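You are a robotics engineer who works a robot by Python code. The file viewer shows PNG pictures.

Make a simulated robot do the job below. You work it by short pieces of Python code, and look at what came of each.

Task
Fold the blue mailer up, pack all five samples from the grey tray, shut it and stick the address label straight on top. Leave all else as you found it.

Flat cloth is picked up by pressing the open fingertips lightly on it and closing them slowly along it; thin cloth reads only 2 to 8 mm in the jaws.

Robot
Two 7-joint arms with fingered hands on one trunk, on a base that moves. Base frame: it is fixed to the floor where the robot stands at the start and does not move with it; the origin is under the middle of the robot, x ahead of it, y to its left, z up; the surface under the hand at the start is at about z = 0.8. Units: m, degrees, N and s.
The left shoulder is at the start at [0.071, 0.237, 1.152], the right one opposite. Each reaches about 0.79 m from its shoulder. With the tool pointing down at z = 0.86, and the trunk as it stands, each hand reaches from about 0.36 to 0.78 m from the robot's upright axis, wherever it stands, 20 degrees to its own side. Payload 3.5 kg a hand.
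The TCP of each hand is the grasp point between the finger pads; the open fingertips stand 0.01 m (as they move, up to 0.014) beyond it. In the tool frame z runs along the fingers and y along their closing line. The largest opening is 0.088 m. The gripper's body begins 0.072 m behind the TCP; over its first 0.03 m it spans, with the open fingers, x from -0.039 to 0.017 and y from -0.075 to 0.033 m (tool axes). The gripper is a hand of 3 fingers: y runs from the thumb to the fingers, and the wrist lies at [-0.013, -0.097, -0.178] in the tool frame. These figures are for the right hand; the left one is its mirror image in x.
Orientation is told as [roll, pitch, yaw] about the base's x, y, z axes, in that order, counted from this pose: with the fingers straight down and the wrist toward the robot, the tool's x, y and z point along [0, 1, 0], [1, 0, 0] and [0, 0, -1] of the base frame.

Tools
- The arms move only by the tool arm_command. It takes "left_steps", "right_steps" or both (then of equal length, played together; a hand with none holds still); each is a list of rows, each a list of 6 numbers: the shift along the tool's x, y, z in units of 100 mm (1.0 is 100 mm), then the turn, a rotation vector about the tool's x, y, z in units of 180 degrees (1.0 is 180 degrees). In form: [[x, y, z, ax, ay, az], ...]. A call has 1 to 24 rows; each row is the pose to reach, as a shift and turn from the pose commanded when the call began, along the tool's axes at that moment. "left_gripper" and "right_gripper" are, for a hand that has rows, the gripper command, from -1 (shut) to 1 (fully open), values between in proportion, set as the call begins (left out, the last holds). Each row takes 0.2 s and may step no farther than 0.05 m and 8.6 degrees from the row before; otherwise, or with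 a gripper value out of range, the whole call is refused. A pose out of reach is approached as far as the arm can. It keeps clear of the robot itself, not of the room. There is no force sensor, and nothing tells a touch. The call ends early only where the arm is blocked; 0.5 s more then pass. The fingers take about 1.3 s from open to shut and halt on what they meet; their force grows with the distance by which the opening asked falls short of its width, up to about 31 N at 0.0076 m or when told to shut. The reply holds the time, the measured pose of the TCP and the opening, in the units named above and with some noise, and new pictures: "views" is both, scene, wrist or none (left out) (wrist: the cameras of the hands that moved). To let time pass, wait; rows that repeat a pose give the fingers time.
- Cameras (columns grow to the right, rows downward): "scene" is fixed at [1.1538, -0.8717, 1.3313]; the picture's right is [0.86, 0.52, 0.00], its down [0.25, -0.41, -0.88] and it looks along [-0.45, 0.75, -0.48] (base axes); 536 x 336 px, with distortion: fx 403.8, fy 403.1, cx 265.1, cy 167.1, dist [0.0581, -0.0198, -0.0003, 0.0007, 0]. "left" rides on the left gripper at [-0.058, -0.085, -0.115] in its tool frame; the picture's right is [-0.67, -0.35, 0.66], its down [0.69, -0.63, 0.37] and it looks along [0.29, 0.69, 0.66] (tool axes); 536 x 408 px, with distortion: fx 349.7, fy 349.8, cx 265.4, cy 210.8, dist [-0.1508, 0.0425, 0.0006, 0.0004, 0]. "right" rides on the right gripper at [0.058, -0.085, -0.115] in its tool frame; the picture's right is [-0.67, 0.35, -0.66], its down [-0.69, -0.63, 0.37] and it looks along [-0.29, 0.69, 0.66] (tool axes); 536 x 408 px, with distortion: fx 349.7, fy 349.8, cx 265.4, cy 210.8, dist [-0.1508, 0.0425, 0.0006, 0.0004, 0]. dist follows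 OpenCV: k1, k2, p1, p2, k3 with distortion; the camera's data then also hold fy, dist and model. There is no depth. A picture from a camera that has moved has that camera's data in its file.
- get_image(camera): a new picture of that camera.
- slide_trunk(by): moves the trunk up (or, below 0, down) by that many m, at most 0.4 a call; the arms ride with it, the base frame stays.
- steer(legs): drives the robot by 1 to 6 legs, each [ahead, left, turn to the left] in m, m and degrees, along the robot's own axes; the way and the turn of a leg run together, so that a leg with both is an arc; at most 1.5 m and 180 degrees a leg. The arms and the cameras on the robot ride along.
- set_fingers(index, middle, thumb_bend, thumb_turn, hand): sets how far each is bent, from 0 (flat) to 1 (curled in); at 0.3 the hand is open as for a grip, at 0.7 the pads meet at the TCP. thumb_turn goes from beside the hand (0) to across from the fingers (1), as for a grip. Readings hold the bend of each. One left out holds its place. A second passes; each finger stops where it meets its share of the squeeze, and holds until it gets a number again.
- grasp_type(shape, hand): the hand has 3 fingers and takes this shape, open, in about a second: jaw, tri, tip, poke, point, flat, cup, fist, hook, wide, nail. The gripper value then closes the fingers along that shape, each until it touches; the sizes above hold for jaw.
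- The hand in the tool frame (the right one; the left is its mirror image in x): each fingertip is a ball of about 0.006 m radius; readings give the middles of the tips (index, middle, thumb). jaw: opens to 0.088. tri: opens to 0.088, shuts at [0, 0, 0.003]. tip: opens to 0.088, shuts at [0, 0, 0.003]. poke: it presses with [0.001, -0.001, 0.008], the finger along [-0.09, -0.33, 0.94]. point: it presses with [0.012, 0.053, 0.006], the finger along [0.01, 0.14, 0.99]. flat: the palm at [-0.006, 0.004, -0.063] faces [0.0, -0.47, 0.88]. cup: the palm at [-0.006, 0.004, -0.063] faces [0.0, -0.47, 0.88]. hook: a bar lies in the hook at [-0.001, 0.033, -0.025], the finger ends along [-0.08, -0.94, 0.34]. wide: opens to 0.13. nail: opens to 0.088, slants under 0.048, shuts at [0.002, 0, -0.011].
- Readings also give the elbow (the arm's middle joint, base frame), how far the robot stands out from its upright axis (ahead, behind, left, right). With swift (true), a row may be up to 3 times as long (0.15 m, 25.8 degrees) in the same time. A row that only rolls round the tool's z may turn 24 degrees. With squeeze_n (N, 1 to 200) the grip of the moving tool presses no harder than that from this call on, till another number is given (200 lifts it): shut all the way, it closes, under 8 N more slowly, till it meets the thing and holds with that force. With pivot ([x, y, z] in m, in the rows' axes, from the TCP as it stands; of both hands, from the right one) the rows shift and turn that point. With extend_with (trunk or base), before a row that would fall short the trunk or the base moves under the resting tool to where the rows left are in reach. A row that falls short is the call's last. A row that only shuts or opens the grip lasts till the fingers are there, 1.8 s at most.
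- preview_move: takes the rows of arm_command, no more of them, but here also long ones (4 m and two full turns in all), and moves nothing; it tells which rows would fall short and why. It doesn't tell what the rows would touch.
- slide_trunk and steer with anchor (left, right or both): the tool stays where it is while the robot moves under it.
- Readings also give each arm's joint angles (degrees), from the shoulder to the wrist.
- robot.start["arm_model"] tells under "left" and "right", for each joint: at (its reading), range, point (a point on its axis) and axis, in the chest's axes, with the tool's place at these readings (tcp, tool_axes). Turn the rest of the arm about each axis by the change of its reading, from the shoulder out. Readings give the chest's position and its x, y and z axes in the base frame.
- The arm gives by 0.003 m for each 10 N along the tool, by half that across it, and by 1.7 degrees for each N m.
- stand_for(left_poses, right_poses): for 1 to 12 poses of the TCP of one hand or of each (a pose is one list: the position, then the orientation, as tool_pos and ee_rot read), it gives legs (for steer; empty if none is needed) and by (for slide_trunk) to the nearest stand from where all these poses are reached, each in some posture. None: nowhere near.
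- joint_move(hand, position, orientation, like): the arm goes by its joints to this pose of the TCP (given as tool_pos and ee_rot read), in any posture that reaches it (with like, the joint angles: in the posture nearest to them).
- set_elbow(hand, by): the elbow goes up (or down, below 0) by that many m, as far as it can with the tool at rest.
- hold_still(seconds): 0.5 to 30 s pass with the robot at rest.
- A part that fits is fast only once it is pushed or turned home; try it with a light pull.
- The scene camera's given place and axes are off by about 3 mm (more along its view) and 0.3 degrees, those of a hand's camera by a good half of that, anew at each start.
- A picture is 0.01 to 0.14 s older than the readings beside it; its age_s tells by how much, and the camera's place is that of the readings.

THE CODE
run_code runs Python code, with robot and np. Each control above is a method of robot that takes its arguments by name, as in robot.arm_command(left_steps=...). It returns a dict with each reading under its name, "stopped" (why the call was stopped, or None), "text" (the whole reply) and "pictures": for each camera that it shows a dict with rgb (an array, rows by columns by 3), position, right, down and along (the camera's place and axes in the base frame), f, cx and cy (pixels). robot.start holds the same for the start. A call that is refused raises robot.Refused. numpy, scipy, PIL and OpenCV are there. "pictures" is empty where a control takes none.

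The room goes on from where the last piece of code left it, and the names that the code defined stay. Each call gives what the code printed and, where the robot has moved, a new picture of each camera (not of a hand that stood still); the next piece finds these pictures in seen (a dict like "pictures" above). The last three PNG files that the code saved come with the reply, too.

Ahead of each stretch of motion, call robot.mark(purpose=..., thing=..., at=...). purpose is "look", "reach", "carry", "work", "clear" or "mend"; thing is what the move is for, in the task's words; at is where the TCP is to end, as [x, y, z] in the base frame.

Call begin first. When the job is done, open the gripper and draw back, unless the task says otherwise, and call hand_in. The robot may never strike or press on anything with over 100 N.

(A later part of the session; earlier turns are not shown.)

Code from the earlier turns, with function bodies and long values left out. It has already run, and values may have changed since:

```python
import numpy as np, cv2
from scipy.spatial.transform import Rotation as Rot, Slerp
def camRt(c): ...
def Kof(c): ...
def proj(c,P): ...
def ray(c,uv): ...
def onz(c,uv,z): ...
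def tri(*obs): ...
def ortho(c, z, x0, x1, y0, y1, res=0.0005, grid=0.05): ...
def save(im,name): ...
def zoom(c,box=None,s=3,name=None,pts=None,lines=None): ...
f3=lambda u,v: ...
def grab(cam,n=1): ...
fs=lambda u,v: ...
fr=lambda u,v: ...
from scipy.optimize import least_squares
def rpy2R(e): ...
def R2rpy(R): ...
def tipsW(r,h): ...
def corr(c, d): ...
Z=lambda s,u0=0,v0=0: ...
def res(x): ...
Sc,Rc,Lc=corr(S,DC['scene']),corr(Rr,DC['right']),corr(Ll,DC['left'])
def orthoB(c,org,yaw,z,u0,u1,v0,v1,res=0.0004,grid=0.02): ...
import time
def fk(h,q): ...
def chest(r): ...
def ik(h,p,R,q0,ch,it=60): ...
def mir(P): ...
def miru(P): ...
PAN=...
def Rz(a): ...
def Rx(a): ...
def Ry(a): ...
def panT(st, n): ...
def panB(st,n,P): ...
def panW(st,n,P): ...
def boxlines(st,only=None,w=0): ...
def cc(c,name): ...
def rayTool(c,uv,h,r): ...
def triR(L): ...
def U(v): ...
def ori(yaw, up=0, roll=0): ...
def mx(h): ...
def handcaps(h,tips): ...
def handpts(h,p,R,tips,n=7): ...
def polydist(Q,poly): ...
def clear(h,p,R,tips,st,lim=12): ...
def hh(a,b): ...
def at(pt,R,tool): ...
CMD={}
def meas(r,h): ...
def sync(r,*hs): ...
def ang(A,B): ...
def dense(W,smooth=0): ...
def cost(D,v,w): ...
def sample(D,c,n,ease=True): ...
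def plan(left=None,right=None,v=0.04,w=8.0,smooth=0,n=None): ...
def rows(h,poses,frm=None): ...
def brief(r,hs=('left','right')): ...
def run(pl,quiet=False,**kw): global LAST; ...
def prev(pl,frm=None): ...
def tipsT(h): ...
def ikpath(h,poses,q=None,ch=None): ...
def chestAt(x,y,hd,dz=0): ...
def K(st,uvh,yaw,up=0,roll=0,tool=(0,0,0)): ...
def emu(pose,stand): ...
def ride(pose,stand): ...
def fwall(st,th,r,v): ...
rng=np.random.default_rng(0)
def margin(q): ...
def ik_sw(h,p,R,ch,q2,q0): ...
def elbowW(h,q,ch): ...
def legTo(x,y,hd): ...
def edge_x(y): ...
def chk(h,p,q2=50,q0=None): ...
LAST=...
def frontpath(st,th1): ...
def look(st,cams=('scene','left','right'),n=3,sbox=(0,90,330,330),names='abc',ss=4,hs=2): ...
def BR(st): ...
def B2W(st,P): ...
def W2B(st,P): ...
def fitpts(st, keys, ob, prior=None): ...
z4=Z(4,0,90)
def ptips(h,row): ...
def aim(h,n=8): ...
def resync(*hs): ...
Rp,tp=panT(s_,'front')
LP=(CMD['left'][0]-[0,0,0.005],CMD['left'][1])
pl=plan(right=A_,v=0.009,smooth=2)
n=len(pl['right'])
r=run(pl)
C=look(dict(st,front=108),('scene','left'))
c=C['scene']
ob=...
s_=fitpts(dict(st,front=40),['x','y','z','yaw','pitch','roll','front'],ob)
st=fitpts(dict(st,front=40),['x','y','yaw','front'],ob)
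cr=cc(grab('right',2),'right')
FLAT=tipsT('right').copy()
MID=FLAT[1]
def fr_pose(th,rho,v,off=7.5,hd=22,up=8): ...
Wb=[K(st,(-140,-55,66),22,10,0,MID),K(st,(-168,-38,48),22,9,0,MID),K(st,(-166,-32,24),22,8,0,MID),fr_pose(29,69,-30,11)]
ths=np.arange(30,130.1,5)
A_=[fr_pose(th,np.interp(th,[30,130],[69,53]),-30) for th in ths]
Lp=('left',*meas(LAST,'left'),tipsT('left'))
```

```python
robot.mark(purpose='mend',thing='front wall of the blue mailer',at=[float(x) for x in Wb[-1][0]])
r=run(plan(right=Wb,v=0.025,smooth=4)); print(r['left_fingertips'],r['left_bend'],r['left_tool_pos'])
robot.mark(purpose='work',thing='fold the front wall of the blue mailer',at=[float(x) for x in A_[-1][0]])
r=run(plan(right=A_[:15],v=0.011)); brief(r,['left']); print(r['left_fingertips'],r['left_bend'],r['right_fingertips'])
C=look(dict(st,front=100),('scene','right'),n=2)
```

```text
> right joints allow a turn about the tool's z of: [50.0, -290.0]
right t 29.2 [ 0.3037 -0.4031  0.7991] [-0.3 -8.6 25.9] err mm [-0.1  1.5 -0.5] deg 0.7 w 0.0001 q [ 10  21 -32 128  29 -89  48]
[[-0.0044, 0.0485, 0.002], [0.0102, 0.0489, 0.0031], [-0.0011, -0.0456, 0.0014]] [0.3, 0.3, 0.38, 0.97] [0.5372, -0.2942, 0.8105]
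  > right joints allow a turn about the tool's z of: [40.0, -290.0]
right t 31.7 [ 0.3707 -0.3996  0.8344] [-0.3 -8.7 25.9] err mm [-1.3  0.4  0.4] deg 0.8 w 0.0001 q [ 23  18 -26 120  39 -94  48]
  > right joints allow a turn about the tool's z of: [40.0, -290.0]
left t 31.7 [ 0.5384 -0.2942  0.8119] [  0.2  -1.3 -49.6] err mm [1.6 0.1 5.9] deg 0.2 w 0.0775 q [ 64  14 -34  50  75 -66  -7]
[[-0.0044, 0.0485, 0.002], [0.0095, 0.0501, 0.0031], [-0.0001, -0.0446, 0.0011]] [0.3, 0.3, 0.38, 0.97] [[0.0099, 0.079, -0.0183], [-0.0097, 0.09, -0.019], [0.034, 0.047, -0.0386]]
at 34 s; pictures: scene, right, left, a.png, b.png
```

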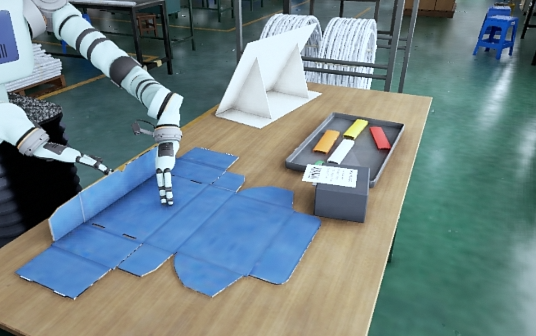

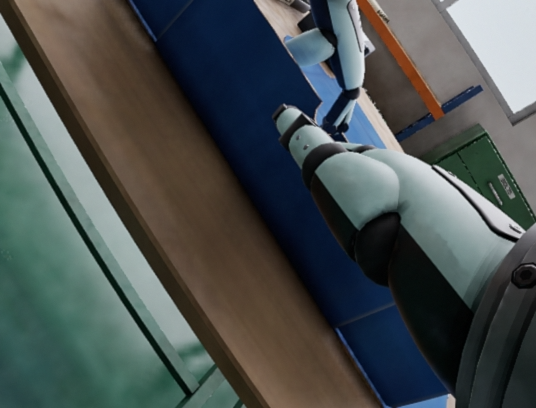

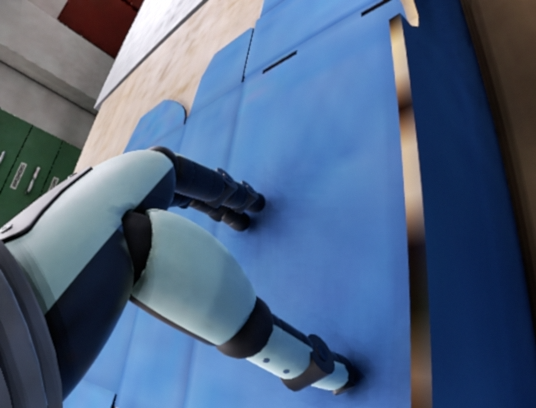

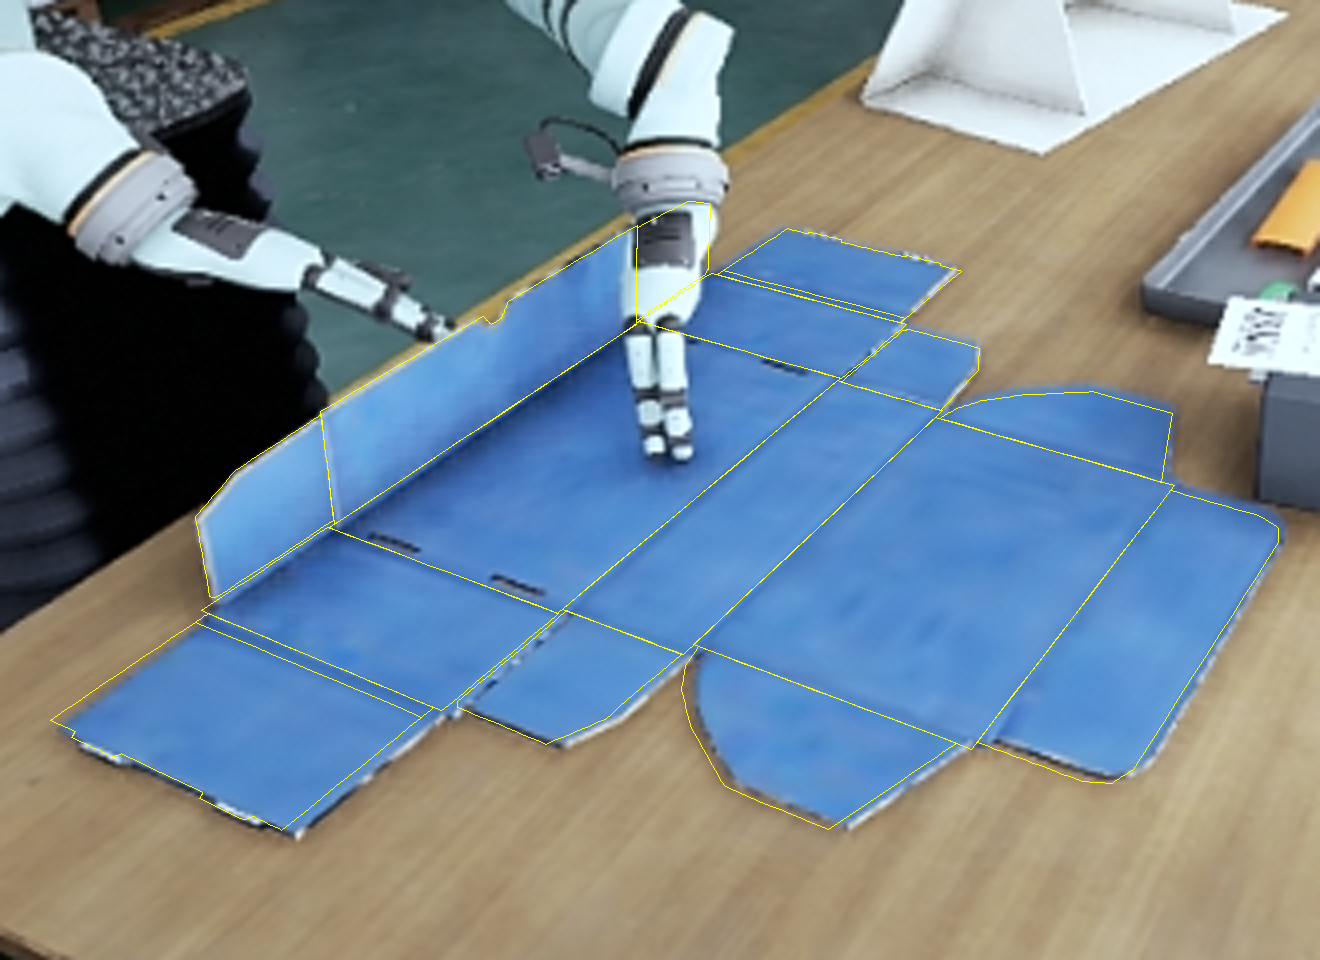

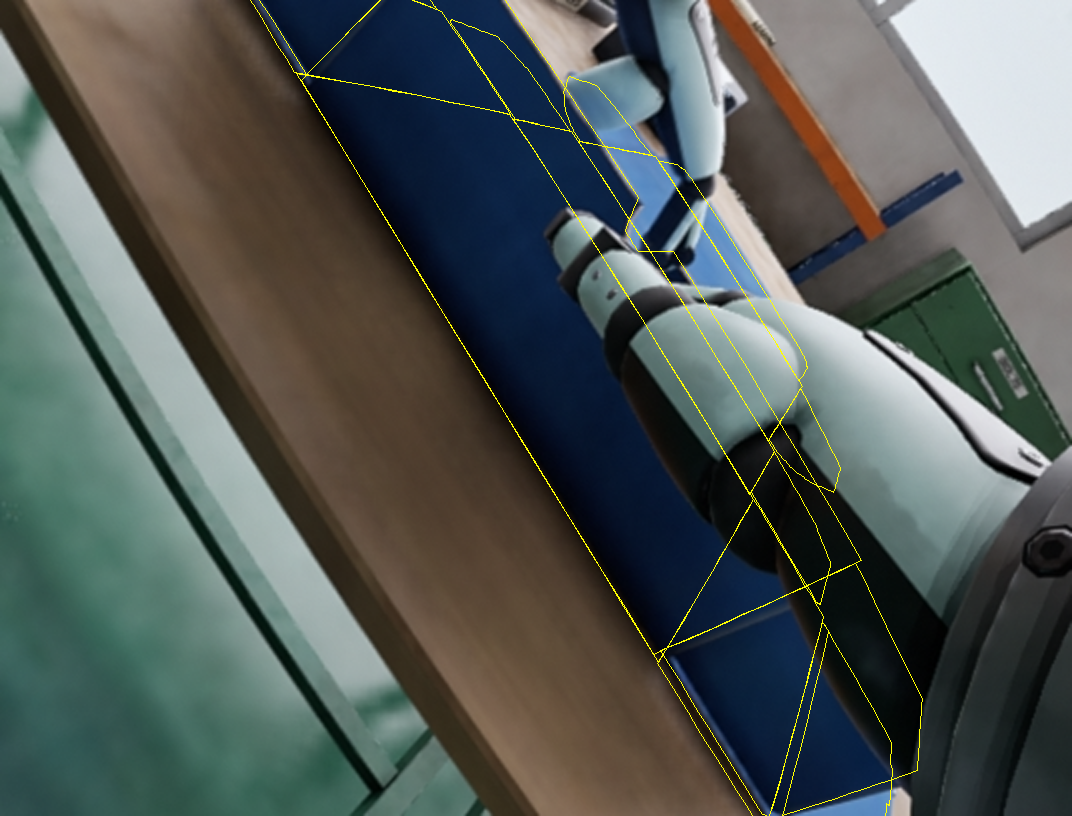

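```python
src5=r'''
from scipy.ndimage import map_coordinates, gaussian_filter
def freeedges(n):
    par,hp,ax,out=PAN[n]; E=[]
    for i in range(len(out)):
        a,b=np.array(out[i],float),np.array(out[(i+1)%len(out)],float); Ln=np.linalg.norm(b-a)
        if Ln<9: continue
        for t in np.linspace(0.12,0.88,max(2,int(Ln/9))):
            p=a+(b-a)*t; cre=False
            for m in PAN:
                if m!=n and (PAN[m][0]==n or par==m) and polydist(p[None],PAN[m][3])[0]<0.8: cre=True
            if not cre: E.append((p,(b-a)/Ln))
    return E
FE={n:freeedges(n) for n in PAN}
def visible(c,st,P,own,hands):
    o=np.array(c['position']); vis=np.ones(len(P),bool); Q=W2B(st,P); O=W2B(st,o)
    for n in PAN:
        R,t=panT(st,n); F=(Q-t)@R; G=(O-t)@R; den=F[:,2]-G[2]; s=np.where(np.abs(den)>1e-9,-G[2]/np.where(np.abs(den)>1e-9,den,1),-1)
        X=G[:2]+s[:,None]*(F[:,:2]-G[:2]); dist=np.linalg.norm(F-G,axis=1)
        vis&=~((s>0)&((1-s)*dist>5)&(polydist(X,PAN[n][3])<2.0)&(np.array(own)!=n))
    for HP,rad in hands:
        D=P-o; Ln=np.linalg.norm(D,axis=1); D=D/Ln[:,None]; s=(HP-o)@D.T; d2=((HP-o)**2).sum(1)[:,None]-s*s
        ok=np.linalg.norm(HP-o,axis=1)>rad+0.012
        vis&=~((d2<(rad[:,None]+0.004)**2)&(s>0)&(s<Ln[None])&ok[:,None]).any(0)
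    return vis
def handsNow(r=None):
    r=r or LAST; H=[]
    for h in('left','right'):
        p,R=meas(r,h); P,rad,_=handpts(h,p,R,r[h+'_fingertips'],10); w=p+R@(np.array([-.0127,-.097,-.178])*mx(h))
        H.append((np.vstack([P,np.linspace(w,r[h+'_elbow'],10)]),np.r_[rad,np.full(10,0.05)]))
    return H
def fit(st,keys,cams,rngs=(5,3,2),panels=None,show=True):
    sc=lambda k:0.001 if k in('x','y','z') else 1.
    H=handsNow(); names=[n for n in PAN if FE[n] and (not panels or n in panels)]
    FP={n:np.array([[*p,0] for p,d in FE[n]]) for n in names}; FD={n:np.array([[*d,0] for p,d in FE[n]]) for n in names}
    own=sum([[n]*len(FP[n]) for n in names],[]); pts=lambda s:np.vstack([panW(s,n,FP[n]) for n in names])
    G=[]
    for c in cams:
        im=np.sqrt(c['rgb'].astype(float)); G.append([gaussian_filter(im[...,k],0.6) for k in range(3)])
    for rg in rngs:
        P=pts(st); P2=np.vstack([panW(st,n,FP[n]+FD[n]) for n in names]); ob=[]
        for c,g in zip(cams,G):
            uv=proj(c,P); t=proj(c,P2)-uv; Hh,Ww=g[0].shape; dist=np.linalg.norm(P-c['position'],axis=1); pxmm=c['f']/dist/1000
            ok=visible(c,st,P,own,H)&(uv[:,0]>8)&(uv[:,0]<Ww-8)&(uv[:,1]>8)&(uv[:,1]<Hh-8)&(np.linalg.norm(t,axis=1)>1e-3)&(np.linalg.norm(t,axis=1)<50)
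            i=np.where(ok)[0]
            if not len(i): continue
            nr=np.stack([-t[i,1],t[i,0]],1); nr/=np.linalg.norm(nr,axis=1,keepdims=True); k_=np.maximum(1,pxmm[i]*1.2)
            s=np.linspace(-rg-1,rg+1,8*(rg+1)+1); X=uv[i,None]+nr[:,None]*(s[None]*k_[:,None])[...,None]
            V=np.stack([map_coordinates(ch_,[X[...,1],X[...,0]],order=1,mode='nearest') for ch_ in g],-1)
            D=np.linalg.norm(V[:,8:]-V[:,:-8],axis=2); s2=s[4:-4]; Dw=D*np.exp(-0.5*(s2/(rg*1.2))**2); j=Dw.argmax(1); m=D[np.arange(len(i)),j]
            Wt=np.maximum(D-0.6*m[:,None],0)*(np.abs(s2[None]-s2[j][:,None])<1.6); off=(Wt*s2).sum(1)/Wt.sum(1).clip(1e-9)
            good=(m>0.7)&(j>0)&(j<len(s2)-1); i=i[good]
            ob.append((c,i,nr[good],uv[i]+nr[good]*(off*k_)[good,None],k_[good]))
        def mk(x): return dict(st,**{k:st.get(k,0)+x[i]*sc(k) for i,k in enumerate(keys)})
        def f(x):
            P=pts(mk(x)); return np.r_[np.concatenate([((proj(c,P[i])-q)*nr).sum(1)/k_ for c,i,nr,q,k_ in ob]),x*0.08]
        s=least_squares(f,np.zeros(len(keys)),loss='cauchy',f_scale=0.6,max_nfev=15); st=mk(s.x)
    sd=np.sqrt(np.diag(np.linalg.inv(s.jac.T@s.jac)))
    if show: print({k:(round(float(st[k]),4 if sc(k)<1 else 1),round(float(e),1)) for k,e in zip(keys,sd)},'n',len(s.fun),'med',round(float(np.median(np.abs(s.fun))),2))
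    return {k:float(v) for k,v in st.items()}
def vlines(c,st,hands=None):
    L=[]
    for n in PAN:
        out=np.array([(u,v,0) for u,v in PAN[n][3]],float)
        for i in range(len(out)):
            a,b=out[i],out[(i+1)%len(out)]; k=max(2,int(np.linalg.norm(b-a)/4)); P=panW(st,n,np.linspace(a,b,k)); L.append((n,P))
    Pall=np.vstack([P for n,P in L]); own=sum([[n]*len(P) for n,P in L],[])
    return Pall[visible(c,st,Pall,own,hands or [])]
def show(c,st,name,box=None,s=2,pts=None):
    im=zoom(c,box,s,pts=pts); u0,v0=(box or(0,0))[:2]
    for u,v in proj(c,vlines(c,st,handsNow())):
        if u>-1e3: cv2.circle(im,(int(round((u-u0+.5)*s-.5)),int(round((v-v0+.5)*s-.5))),1,(255,255,0),-1)
    save(im,name)
def cams(*names,n=1): return [cc(grab(k,n),k) for k in names]
def seenC(*names): return [cc(seen[k],k) for k in names]
'''
open('util5.py','w').write(src5); exec(src5)
t0=time.time(); cs=seenC('scene','right','left')
st=fit(dict(st,x=0.529,yaw=5,front=98),['x','y','yaw','front'],cs); print(time.time()-t0)
show(cs[0],st,'a.png',(0,90,330,330),4); show(cs[2],st,'b.png')
Rp,tp=panT(st,'front'); print((W2B(st,tipsW(LAST,'right'))-tp)@Rp, W2B(st,tipsW(LAST,'left')))
```

```text
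{'x': (0.5287, 0.3), 'y': (-0.3371, 0.4), 'yaw': (5.1, 0.1), 'front': (93.5, 0.5)} n 330 med 0.45
0.5609347820281982
[[-140.4193  -12.1346  -20.872 ]
 [-143.9195  -26.6237   -4.0356]
 [-152.9664   -1.8508  -62.7494]] [[ 37.9339  -0.2102   9.1855]
 [ 50.2148   6.5077   8.1706]
 [-12.4101  78.2179   7.9881]]
at 34 s; pictures: a.png, b.png
```

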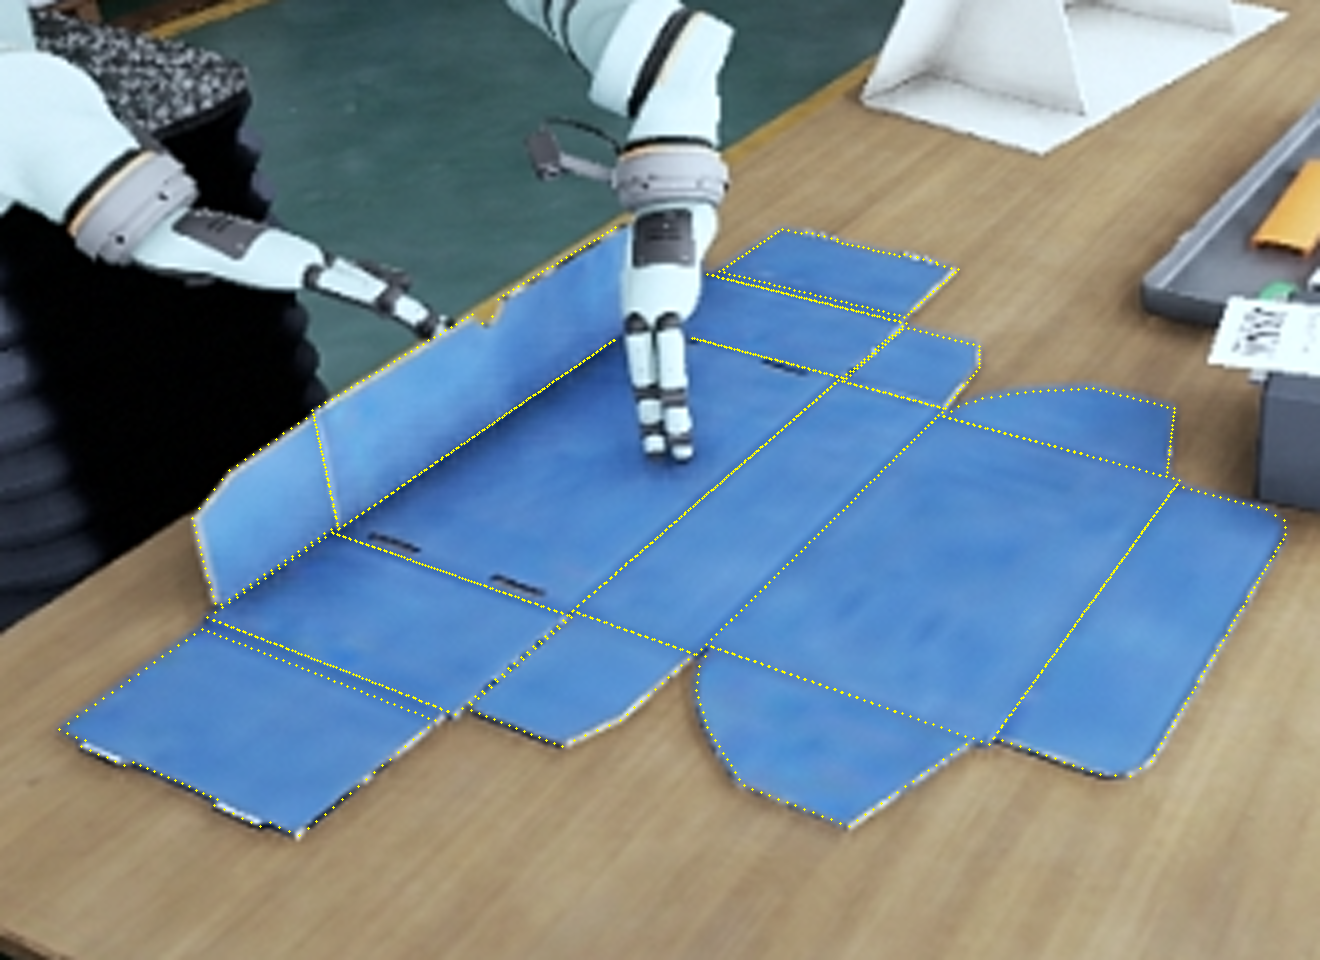

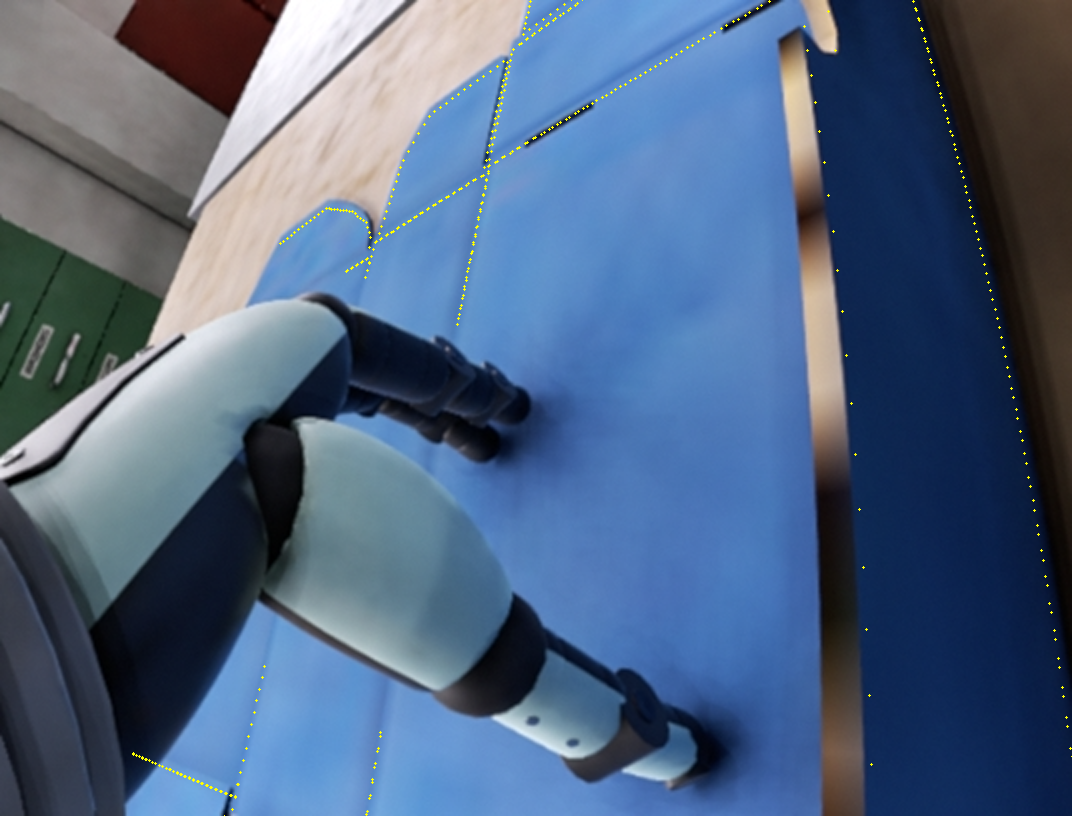

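```python
A2=[fr_pose(th,np.interp(th,[100,130],[57,50]),-27,hd=20.7) for th in np.arange(102,130.1,4)]
robot.mark(purpose='work',thing='fold the front wall of the blue mailer',at=[float(x) for x in A2[-1][0]])
r=run(plan(right=A2,v=0.009)); brief(r,['left']); print(r['right_fingertips'])
cs=cams('scene','right','left'); s_=fit(dict(st,front=127),['x','y','yaw','front'],cs)
show(cs[0],s_,'a.png',(0,90,330,330),4)
```

```text
> right joints allow a turn about the tool's z of: [50.0, -280.0]
right t 35.5 [ 0.3982 -0.3955  0.8207] [-0.4 -9.1 26. ] err mm [-1.1  1.3  1.8] deg 1.2 w 0.0001 q [ 26  19 -26 113  37 -88  45]
  > right joints allow a turn about the tool's z of: [50.0, -280.0]
left t 35.5 [ 0.5366 -0.292   0.8115] [  0.1  -1.5 -49.7] err mm [-0.2  2.3  5.5] deg 0.4 w 0.0801 q [ 64  14 -34  50  75 -66  -7]
[[0.0099, 0.079, -0.0183], [-0.0097, 0.0912, -0.0192], [0.034, 0.047, -0.0386]]
{'x': (0.5291, 0.3), 'y': (-0.3373, 0.4), 'yaw': (5.2, 0.1), 'front': (123.4, 0.4)} n 338 med 0.39
at 37 s; pictures: scene, right, a.png
```

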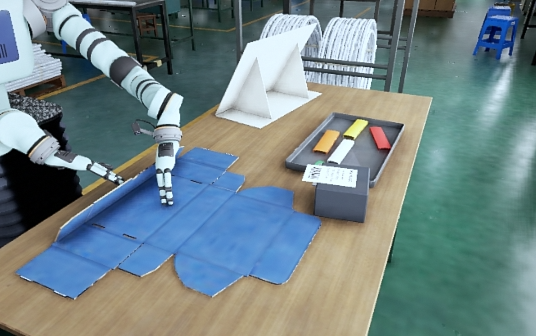

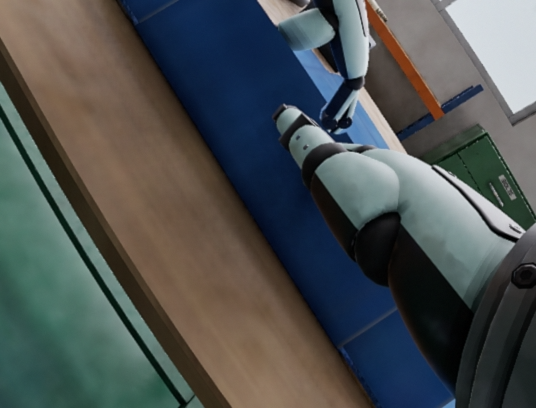

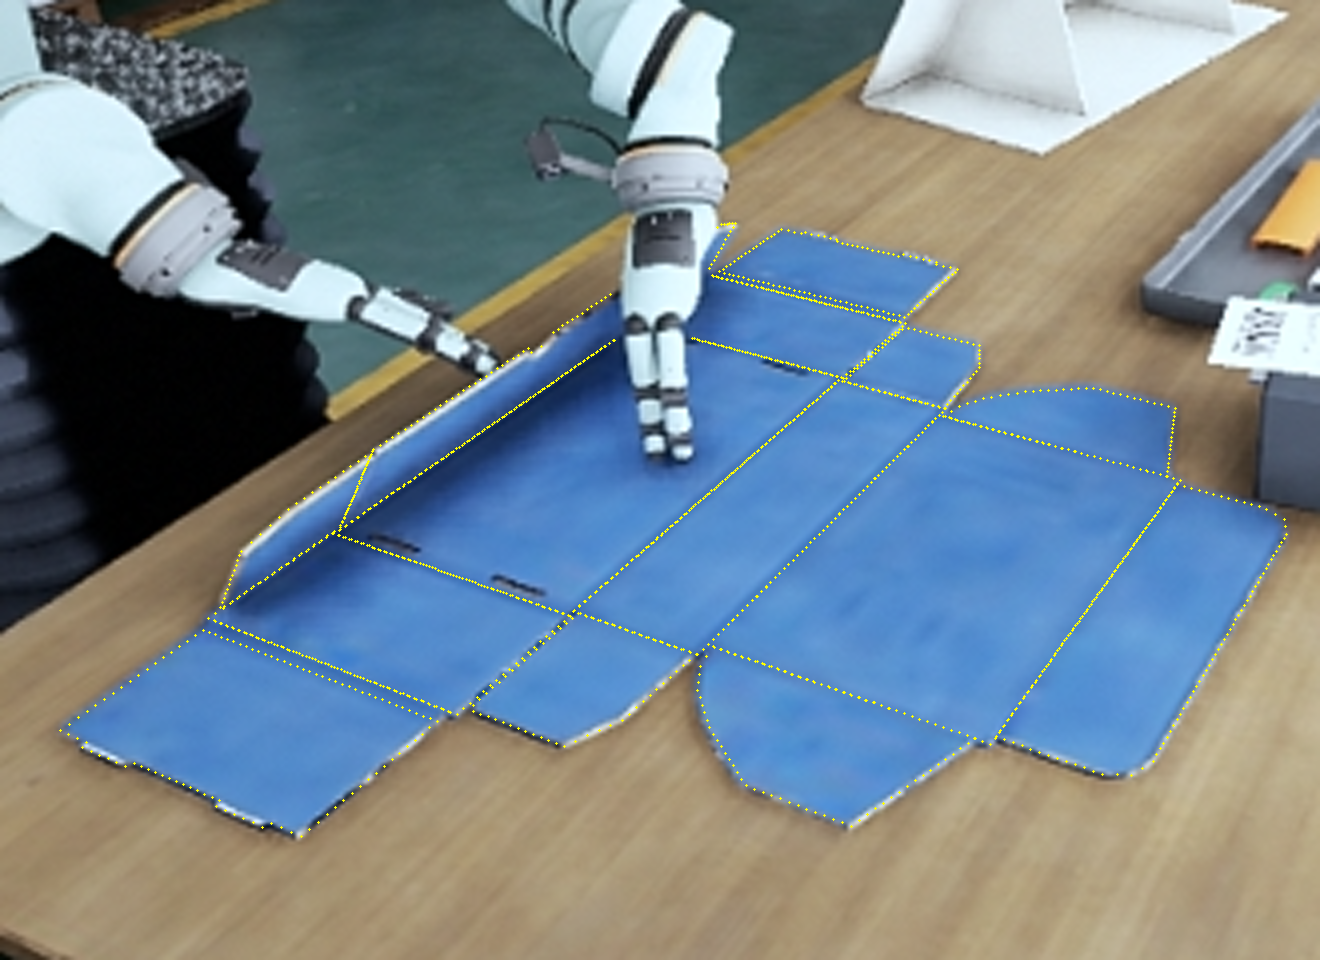

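```python
st=s_
A3=[fr_pose(th,np.interp(th,[70,130],[58,50]),-27,hd=20.7) for th in np.arange(120,69,-5)]
robot.mark(purpose='clear',thing='front wall of the blue mailer',at=[float(x) for x in A3[-1][0]])
r=run(plan(right=A3,v=0.014)); print(r['right_fingertips'])
cs=cams('scene','right','left')
for a0 in(70,80,90): s_=fit(dict(st,front=a0),['x','y','yaw','front'],cs,rngs=(8,4,2))
show(cs[0],s_,'a.png',(0,90,330,330),4); show(cs[2],s_,'b.png')
Rp,tp=panT(s_,'front'); print((W2B(s_,tipsW(LAST,'right'))-tp)@Rp)
```

```text
> right joints allow a turn about the tool's z of: [40.0, -290.0]
right t 39.5 [ 0.3468 -0.4025  0.8278] [-0.3 -8.6 25.9] err mm [ 0.  -0.5  0.1] deg 0.7 w 0.0001 q [ 18  19 -28 124  36 -94  48]
[[0.0093, 0.078, -0.0165], [-0.0083, 0.0895, -0.0155], [0.034, 0.047, -0.0386]]
{'x': (0.5281, 0.4), 'y': (-0.337, 0.4), 'yaw': (5.0, 0.1), 'front': (72.4, 0.8)} n 349 med 0.42
{'x': (0.5282, 0.3), 'y': (-0.337, 0.4), 'yaw': (5.0, 0.1), 'front': (72.4, 0.8)} n 349 med 0.42
{'x': (0.5281, 0.3), 'y': (-0.337, 0.4), 'yaw': (5.0, 0.1), 'front': (72.7, 0.7)} n 349 med 0.41
[[-142.69    -14.0501  -23.0155]
 [-138.3979  -26.3979   -6.5194]
 [-171.0925   -2.96    -56.6281]]
at 41 s; pictures: scene, right, a.png, b.png
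```

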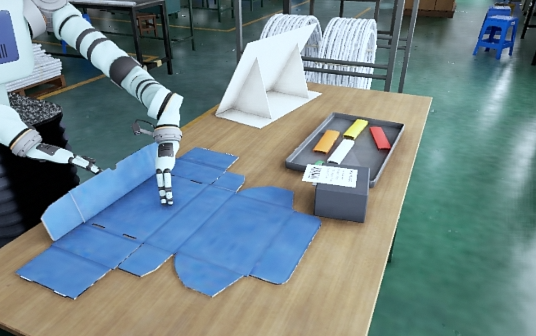

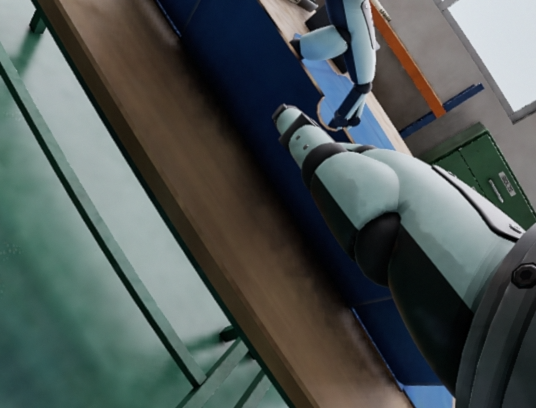

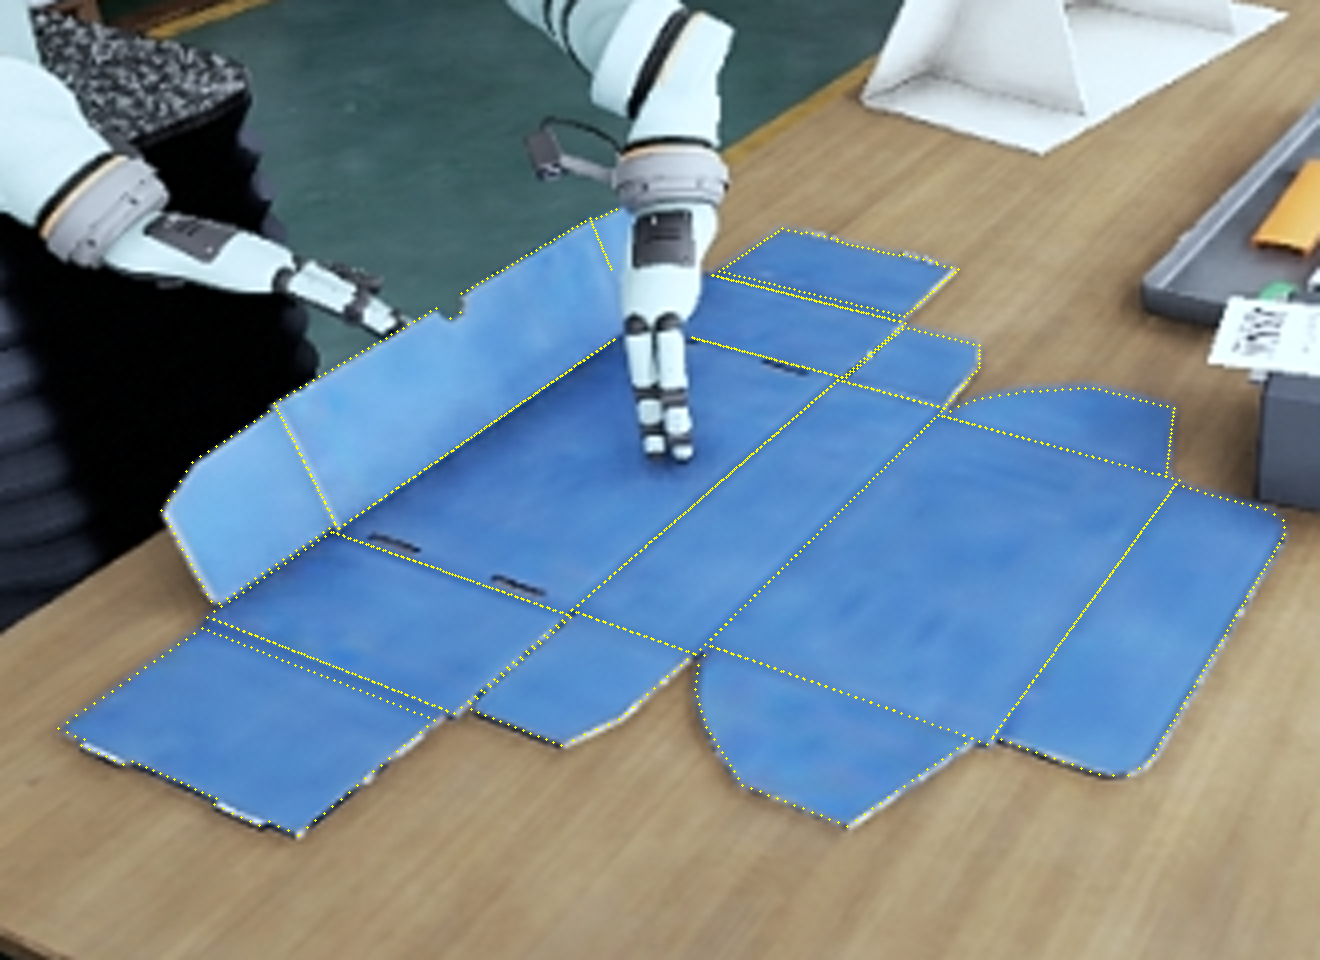

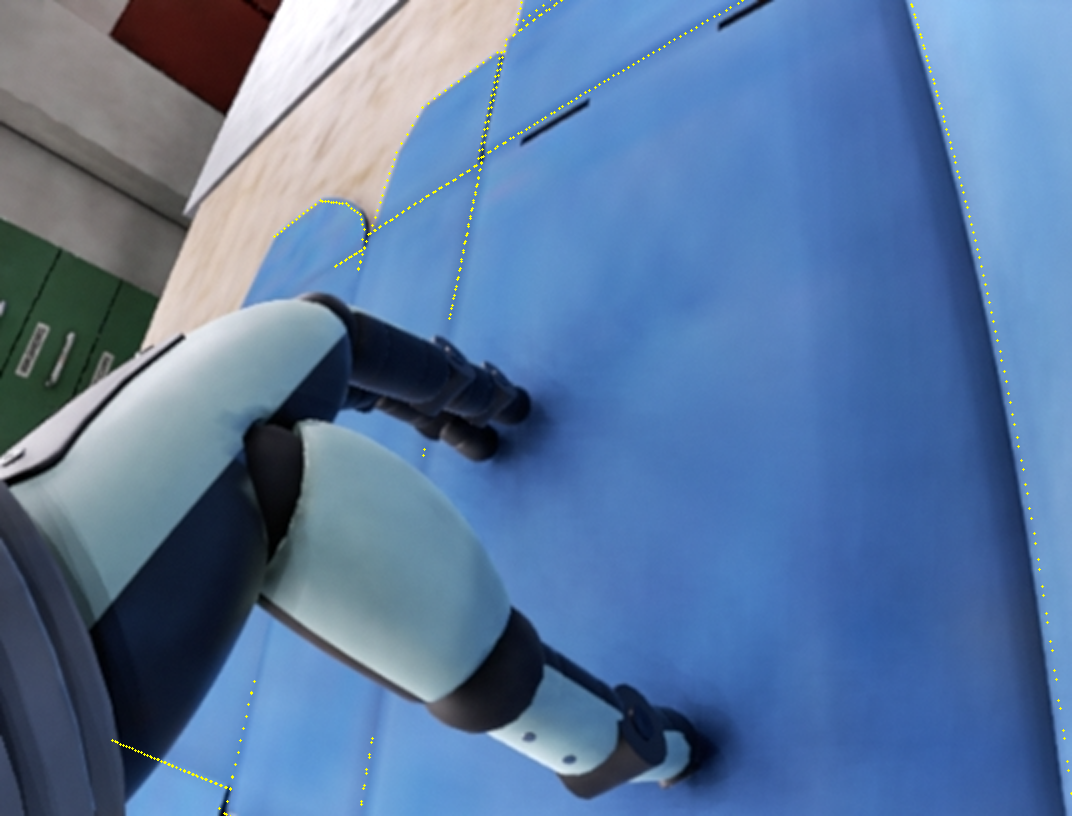

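```python
st=s_
A3=[fr_pose(th,59,-27,hd=20.7) for th in (64,58,52,46)]
r=run(plan(right=A3,v=0.012)); print(r['right_fingertips'])
cs=cams('scene','right','left')
for a0 in(50,65): s_=fit(dict(st,front=a0),['x','y','yaw','front'],cs,rngs=(8,4,2))
show(cs[0],s_,'a.png',(0,90,330,330),4)
Rp,tp=panT(s_,'front'); print((W2B(s_,tipsW(LAST,'right'))-tp)@Rp)
```

```text
> right joints allow a turn about the tool's z of: [50.0, -300.0]
right t 44.1 [ 0.3257 -0.404   0.8127] [-0.4 -8.7 26. ] err mm [-0.5 -1.1 -0.3] deg 0.8 w 0.0001 q [ 14  20 -30 126  33 -91  48]
[[0.0093, 0.078, -0.0165], [-0.0092, 0.0872, -0.0129], [0.034, 0.047, -0.0386]]
{'x': (0.529, 0.3), 'y': (-0.337, 0.4), 'yaw': (5.1, 0.1), 'front': (47.7, 2.6)} n 331 med 0.42
{'x': (0.5288, 0.3), 'y': (-0.3372, 0.4), 'yaw': (5.1, 0.1), 'front': (65.2, 0.7)} n 342 med 0.42
[[-140.7552  -12.9412  -40.7965]
 [-132.3665  -26.8277  -27.5056]
 [-173.199    -1.806   -70.5103]]
at 45 s; pictures: scene, right, a.png
```

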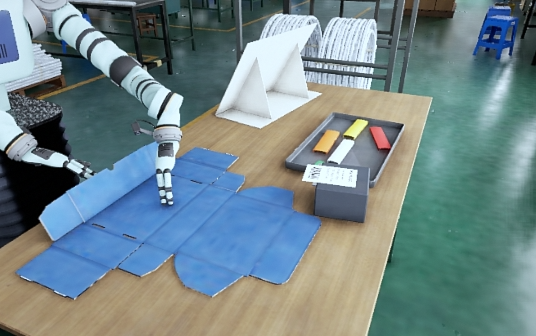

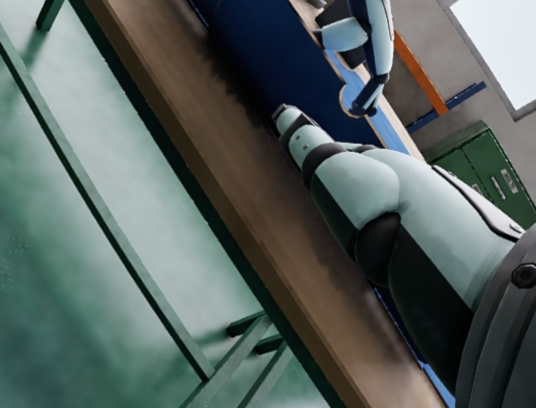

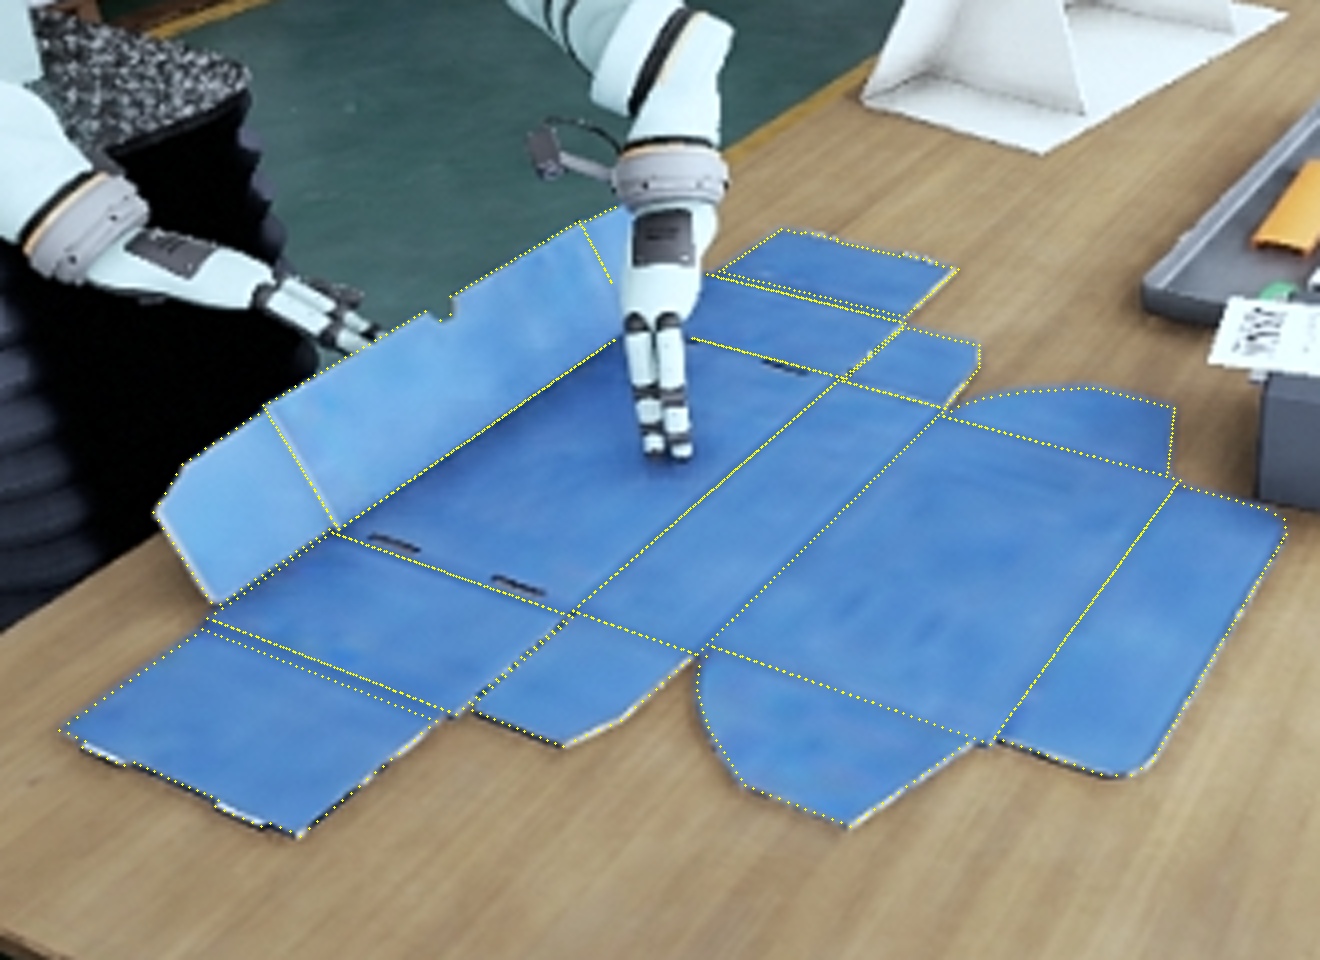

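```python
st=s_
# column size from the start picture
for z in(0.8,0.85,0.9,0.95): print(z,onz(Sc,f3(335,335),z),onz(Sc,f3(505,255),z),onz(Sc,f3(90,265),z))
def tilt(st,beta,**kw):
    s=dict(st,pitch=-beta,**kw); a=B2W(st,(-79,0,0)); b=B2W(s,(-79,0,0)); d=a-b
    s['x']+=d[0]; s['y']+=d[1]; s['z']=s.get('z',0)+d[2]; return s
CURL=np.array([[0.005,0.049,0.002],[-0.009,0.05,0.003],[0.034,0.047,-0.0386]]); CT=CURL[:2].mean(0)
SHUTL=np.array([[-0.005,0.006,0.003],[0.009,0.006,0.003],[0,-0.007,0.003]])
Tt=np.array([[1,0,0],[0,0.741,0.671],[0,-0.671,0.741]]).T
def bw(s,rho,v,al,ga,off=7.5):
    Rp,tp=panT(s,'back'); R=BR(s)@Rp@Rz(ga)@Rx(al)@Tt.T
    return at(panW(s,'back',(79+rho,v,-off)),R,CT)
def lb(s,u,v,hd,up,off=7.5): return at(B2W(s,(u,v,off)),ori(s['yaw']+hd,up),SHUTL.mean(0))
seq=[]
for t in np.linspace(0,1,5):
    be=45*(1-t); s=tilt(st,be,back=-5+80*t); seq.append((s,bw(s,58,-102,3,0+10*t),lb(s,-10,-15,-25,22-12*t)))
for th,al,ga in[(90,3,8),(110,6,3),(128,12,0),(145,20,0),(165,28,0)]:
    s=dict(st,back=th); seq.append((s,bw(s,56,-102,al,ga),lb(s,-10,-15,-25,10)))
for s,pr,pl_ in seq: print(round(s.get('pitch',0)),s['back'],'R',clear('right',*pr,CURL,s),'L',clear('left',*pl_,SHUTL,s))
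Lw=[K(st,(-110,35,100),-30),K(st,(-148,35,10),-30)]
for sB in[(0.05,-0.40,18),(0.08,-0.40,18),(0.07,-0.42,25)]:
    ch=chestAt(*sB); print(sB)
    q=np.array([60,40,-40,80,60,-60,0.])
    for s,pr,pl_ in seq:
        best=None
        q,e=ik('right',*pr,q,ch,100); print('  R',np.round(q).astype(int),round(e,3),elbowW('right',q,ch))
    q=np.array(LAST['left_joint angles'])
    for p in Lw+[seq[0][2],seq[4][2]]:
        q,e=ik('left',*p,q,ch,100); print('  L',np.round(q).astype(int),round(e,3),elbowW('left',q,ch))
```

```text
0.8 [-0.0086  0.012   0.8   ] [-0.05    0.3456  0.8   ] [-0.4897  0.0196  0.8   ]
0.85 [ 0.1013 -0.0714  0.85  ] [0.0638 0.2307 0.85  ] [-0.3344 -0.0645  0.85  ]
0.9 [ 0.2112 -0.1547  0.9   ] [0.1776 0.1159 0.9   ] [-0.1791 -0.1486  0.9   ]
0.95 [ 0.3212 -0.2381  0.95  ] [0.2915 0.001  0.95  ] [-0.0238 -0.2327  0.95  ]
-45 -5.0 R {'back': (-0.1, 'm3'), 'lid': (6.6, 'i3')} L {'base': (-3.7, 'm3')}
-34 15.0 R {'back': (-0.1, 'm3'), 'lid': (6.5, 'i3')} L {'base': (-2.7, 'm3')}
-22 35.0 R {'back': (-0.1, 'm3'), 'lid': (6.5, 'i3')} L {'base': (-1.6, 'm3')}
-11 55.0 R {'back': (-0.1, 'm3'), 'lid': (6.5, 'i3')} L {'base': (-1.1, 't2')}
0 75.0 R {'back': (-0.1, 'm3'), 'lid': (6.6, 'i3')} L {'base': (-2.3, 't2'), 'table': (0.7, 't2')}
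0 90 R {'back': (-0.1, 'm3'), 'lid': (8.3, 'i3')} L {'base': (-2.3, 't2'), 'table': (0.7, 't2')}
0 110 R {'back': (-0.1, 'm3'), 'lid': (8.3, 'i3')} L {'base': (-2.3, 't2'), 'table': (0.7, 't2')}
0 128 R {'back': (-0.2, 'm3'), 'lid': (8.4, 'i3')} L {'base': (-2.3, 't2'), 'back': (11.1, 'm1'), 'lid': (-4.0, 'palm2'), 'tuck': (-5.1, 'wrist'), 'table': (0.7, 't2')}
0 145 R {'back': (-0.3, 'm3'), 'lid': (8.4, 'i3')} L {'base': (-2.3, 't2'), 'back': (-7.0, 'm1'), 'lid': (-31.6, 'ring'), 'tuck': (-36.5, 'wrist'), 'table': (0.7, 't2')}
0 165 R {'back': (-0.4, 'm3'), 'lid': (8.5, 'i3')} L {'base': (-2.3, 't2'), 'back': (-7.0, 'm2'), 'lid': (-6.5, 'i2'), 'table': (0.7, 't2')}
(0.05, -0.4, 18)
  R [  38   18   29   60  156 -138  109] 0.0 [ 0.3759 -0.6307  0.9128]
  R [  44   22   27   46  158 -145   98] 0.001 [ 0.4058 -0.6326  0.9405]
  R [  51   25   26   30  155 -150   84] 0.001 [ 0.4326 -0.6308  0.9725]
  R [  59   28   31   11  139 -150   63] 0.002 [ 0.4581 -0.6279  1.0131]
  R [  58   28   29   12  131 -145   48] 0.003 [ 0.4553 -0.6276  1.0078]
  R [  47   22   29   38  138 -147   49] 0.0 [ 0.414  -0.628   0.9489]
  R [  43   21   27   45  142 -148   32] 0.0 [ 0.3985 -0.6318  0.9331]
  R [  41   22   21   50  143 -148   16] 0.0 [ 0.3939 -0.639   0.9297]
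  R [  37   21   18   63  135 -146    6] 0.0 [ 0.3792 -0.6437  0.9172]
  R [  32   16   21   81  121 -144   -6] 0.0 [ 0.3476 -0.6337  0.8927]
  L [  48   21  -48  126   68 -116   75] 0.0 [ 0.2241 -0.035   0.9384]
  L [  33   22  -55  125   47 -101   64] 0.0 [ 0.1511 -0.0354  0.8915]
  L [ 39  15 -54 112  22 -76  60] 0.0 [ 0.1892 -0.0689  0.8983]
  L [ 45  12 -53  98  34 -78  57] 0.0 [ 0.2204 -0.0841  0.915 ]
(0.08, -0.4, 18)
  R [  31   16   27   71  157 -133  109] 0.0 [ 0.3753 -0.6389  0.8918]
  R [  36   20   24   60  158 -139   99] 0.0 [ 0.4022 -0.6418  0.9113]
  R [  40   22   21   50  158 -143   88] 0.0 [ 0.4223 -0.6429  0.9288]
  R [  43   24   19   43  155 -144   75] 0.0 [ 0.4337 -0.6437  0.9402]
  R [  42   24   17   42  149 -142   62] 0.0 [ 0.433  -0.6444  0.9396]
  R [  37   22   20   54  145 -139   51] 0.0 [ 0.4066 -0.6479  0.9158]
  R [  34   20   20   59  146 -141   33] 0.0 [ 0.3938 -0.6494  0.9061]
  R [  33   22   17   63  145 -142   18] 0.0 [ 0.3921 -0.6562  0.9061]
  R [  31   22   15   74  137 -141    7] 0.0 [ 0.3814 -0.6606  0.8995]
  R [  26   17   17   90  123 -141   -4] 0.0 [ 0.352  -0.6497  0.8799]
  L [  46   22  -50  132   69 -120   80] 0.0 [ 0.244  -0.0299  0.9328]
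  L [  31   24  -58  130   45 -104   67] 0.0 [ 0.1639 -0.0297  0.8871]
  L [ 37  17 -57 118  21 -80  64] 0.0 [ 0.2055 -0.0598  0.8936]
  L [ 43  14 -56 104  33 -82  61] 0.0 [ 0.2357 -0.074   0.9073]
(0.07, -0.42, 25)
  R [  27   18   32   75  156 -130  109] 0.0 [ 0.3754 -0.6443  0.8837]
  R [  31   21   29   65  158 -136   99] 0.0 [ 0.4017 -0.6473  0.9008]
  R [  34   24   26   57  158 -140   88] 0.0 [ 0.4207 -0.6491  0.9156]
  R [  36   26   24   51  155 -141   76] 0.0 [ 0.4308 -0.6502  0.9246]
  R [  36   26   23   50  149 -140   64] 0.0 [ 0.4295 -0.6508  0.9235]
  R [  31   23   26   60  145 -138   53] 0.0 [ 0.4054 -0.6524  0.9043]
  R [  29   22   26   65  146 -140   35] 0.0 [ 0.393  -0.6537  0.8959]
  R [  28   23   23   68  145 -141   19] 0.0 [ 0.3921 -0.6611  0.8967]
  R [  26   23   21   78  138 -141    9] 0.0 [ 0.3828 -0.6652  0.8917]
  R [  22   18   23   93  123 -141   -3] 0.0 [ 0.3542 -0.6535  0.8741]
  L [  49   20  -50  125   69 -113   70] 0.0 [ 0.2058 -0.0441  0.9397]
  L [ 34  22 -57 125  49 -99  59] 0.0 [ 0.1308 -0.0496  0.8916]
  L [ 39  13 -55 112  25 -74  54] 0.0 [ 0.1687 -0.0871  0.894 ]
  L [ 45   9 -55  97  35 -77  52] 0.0 [ 0.2033 -0.101   0.9116]
at 45 s; pictures: none, as the robot has not moved
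```

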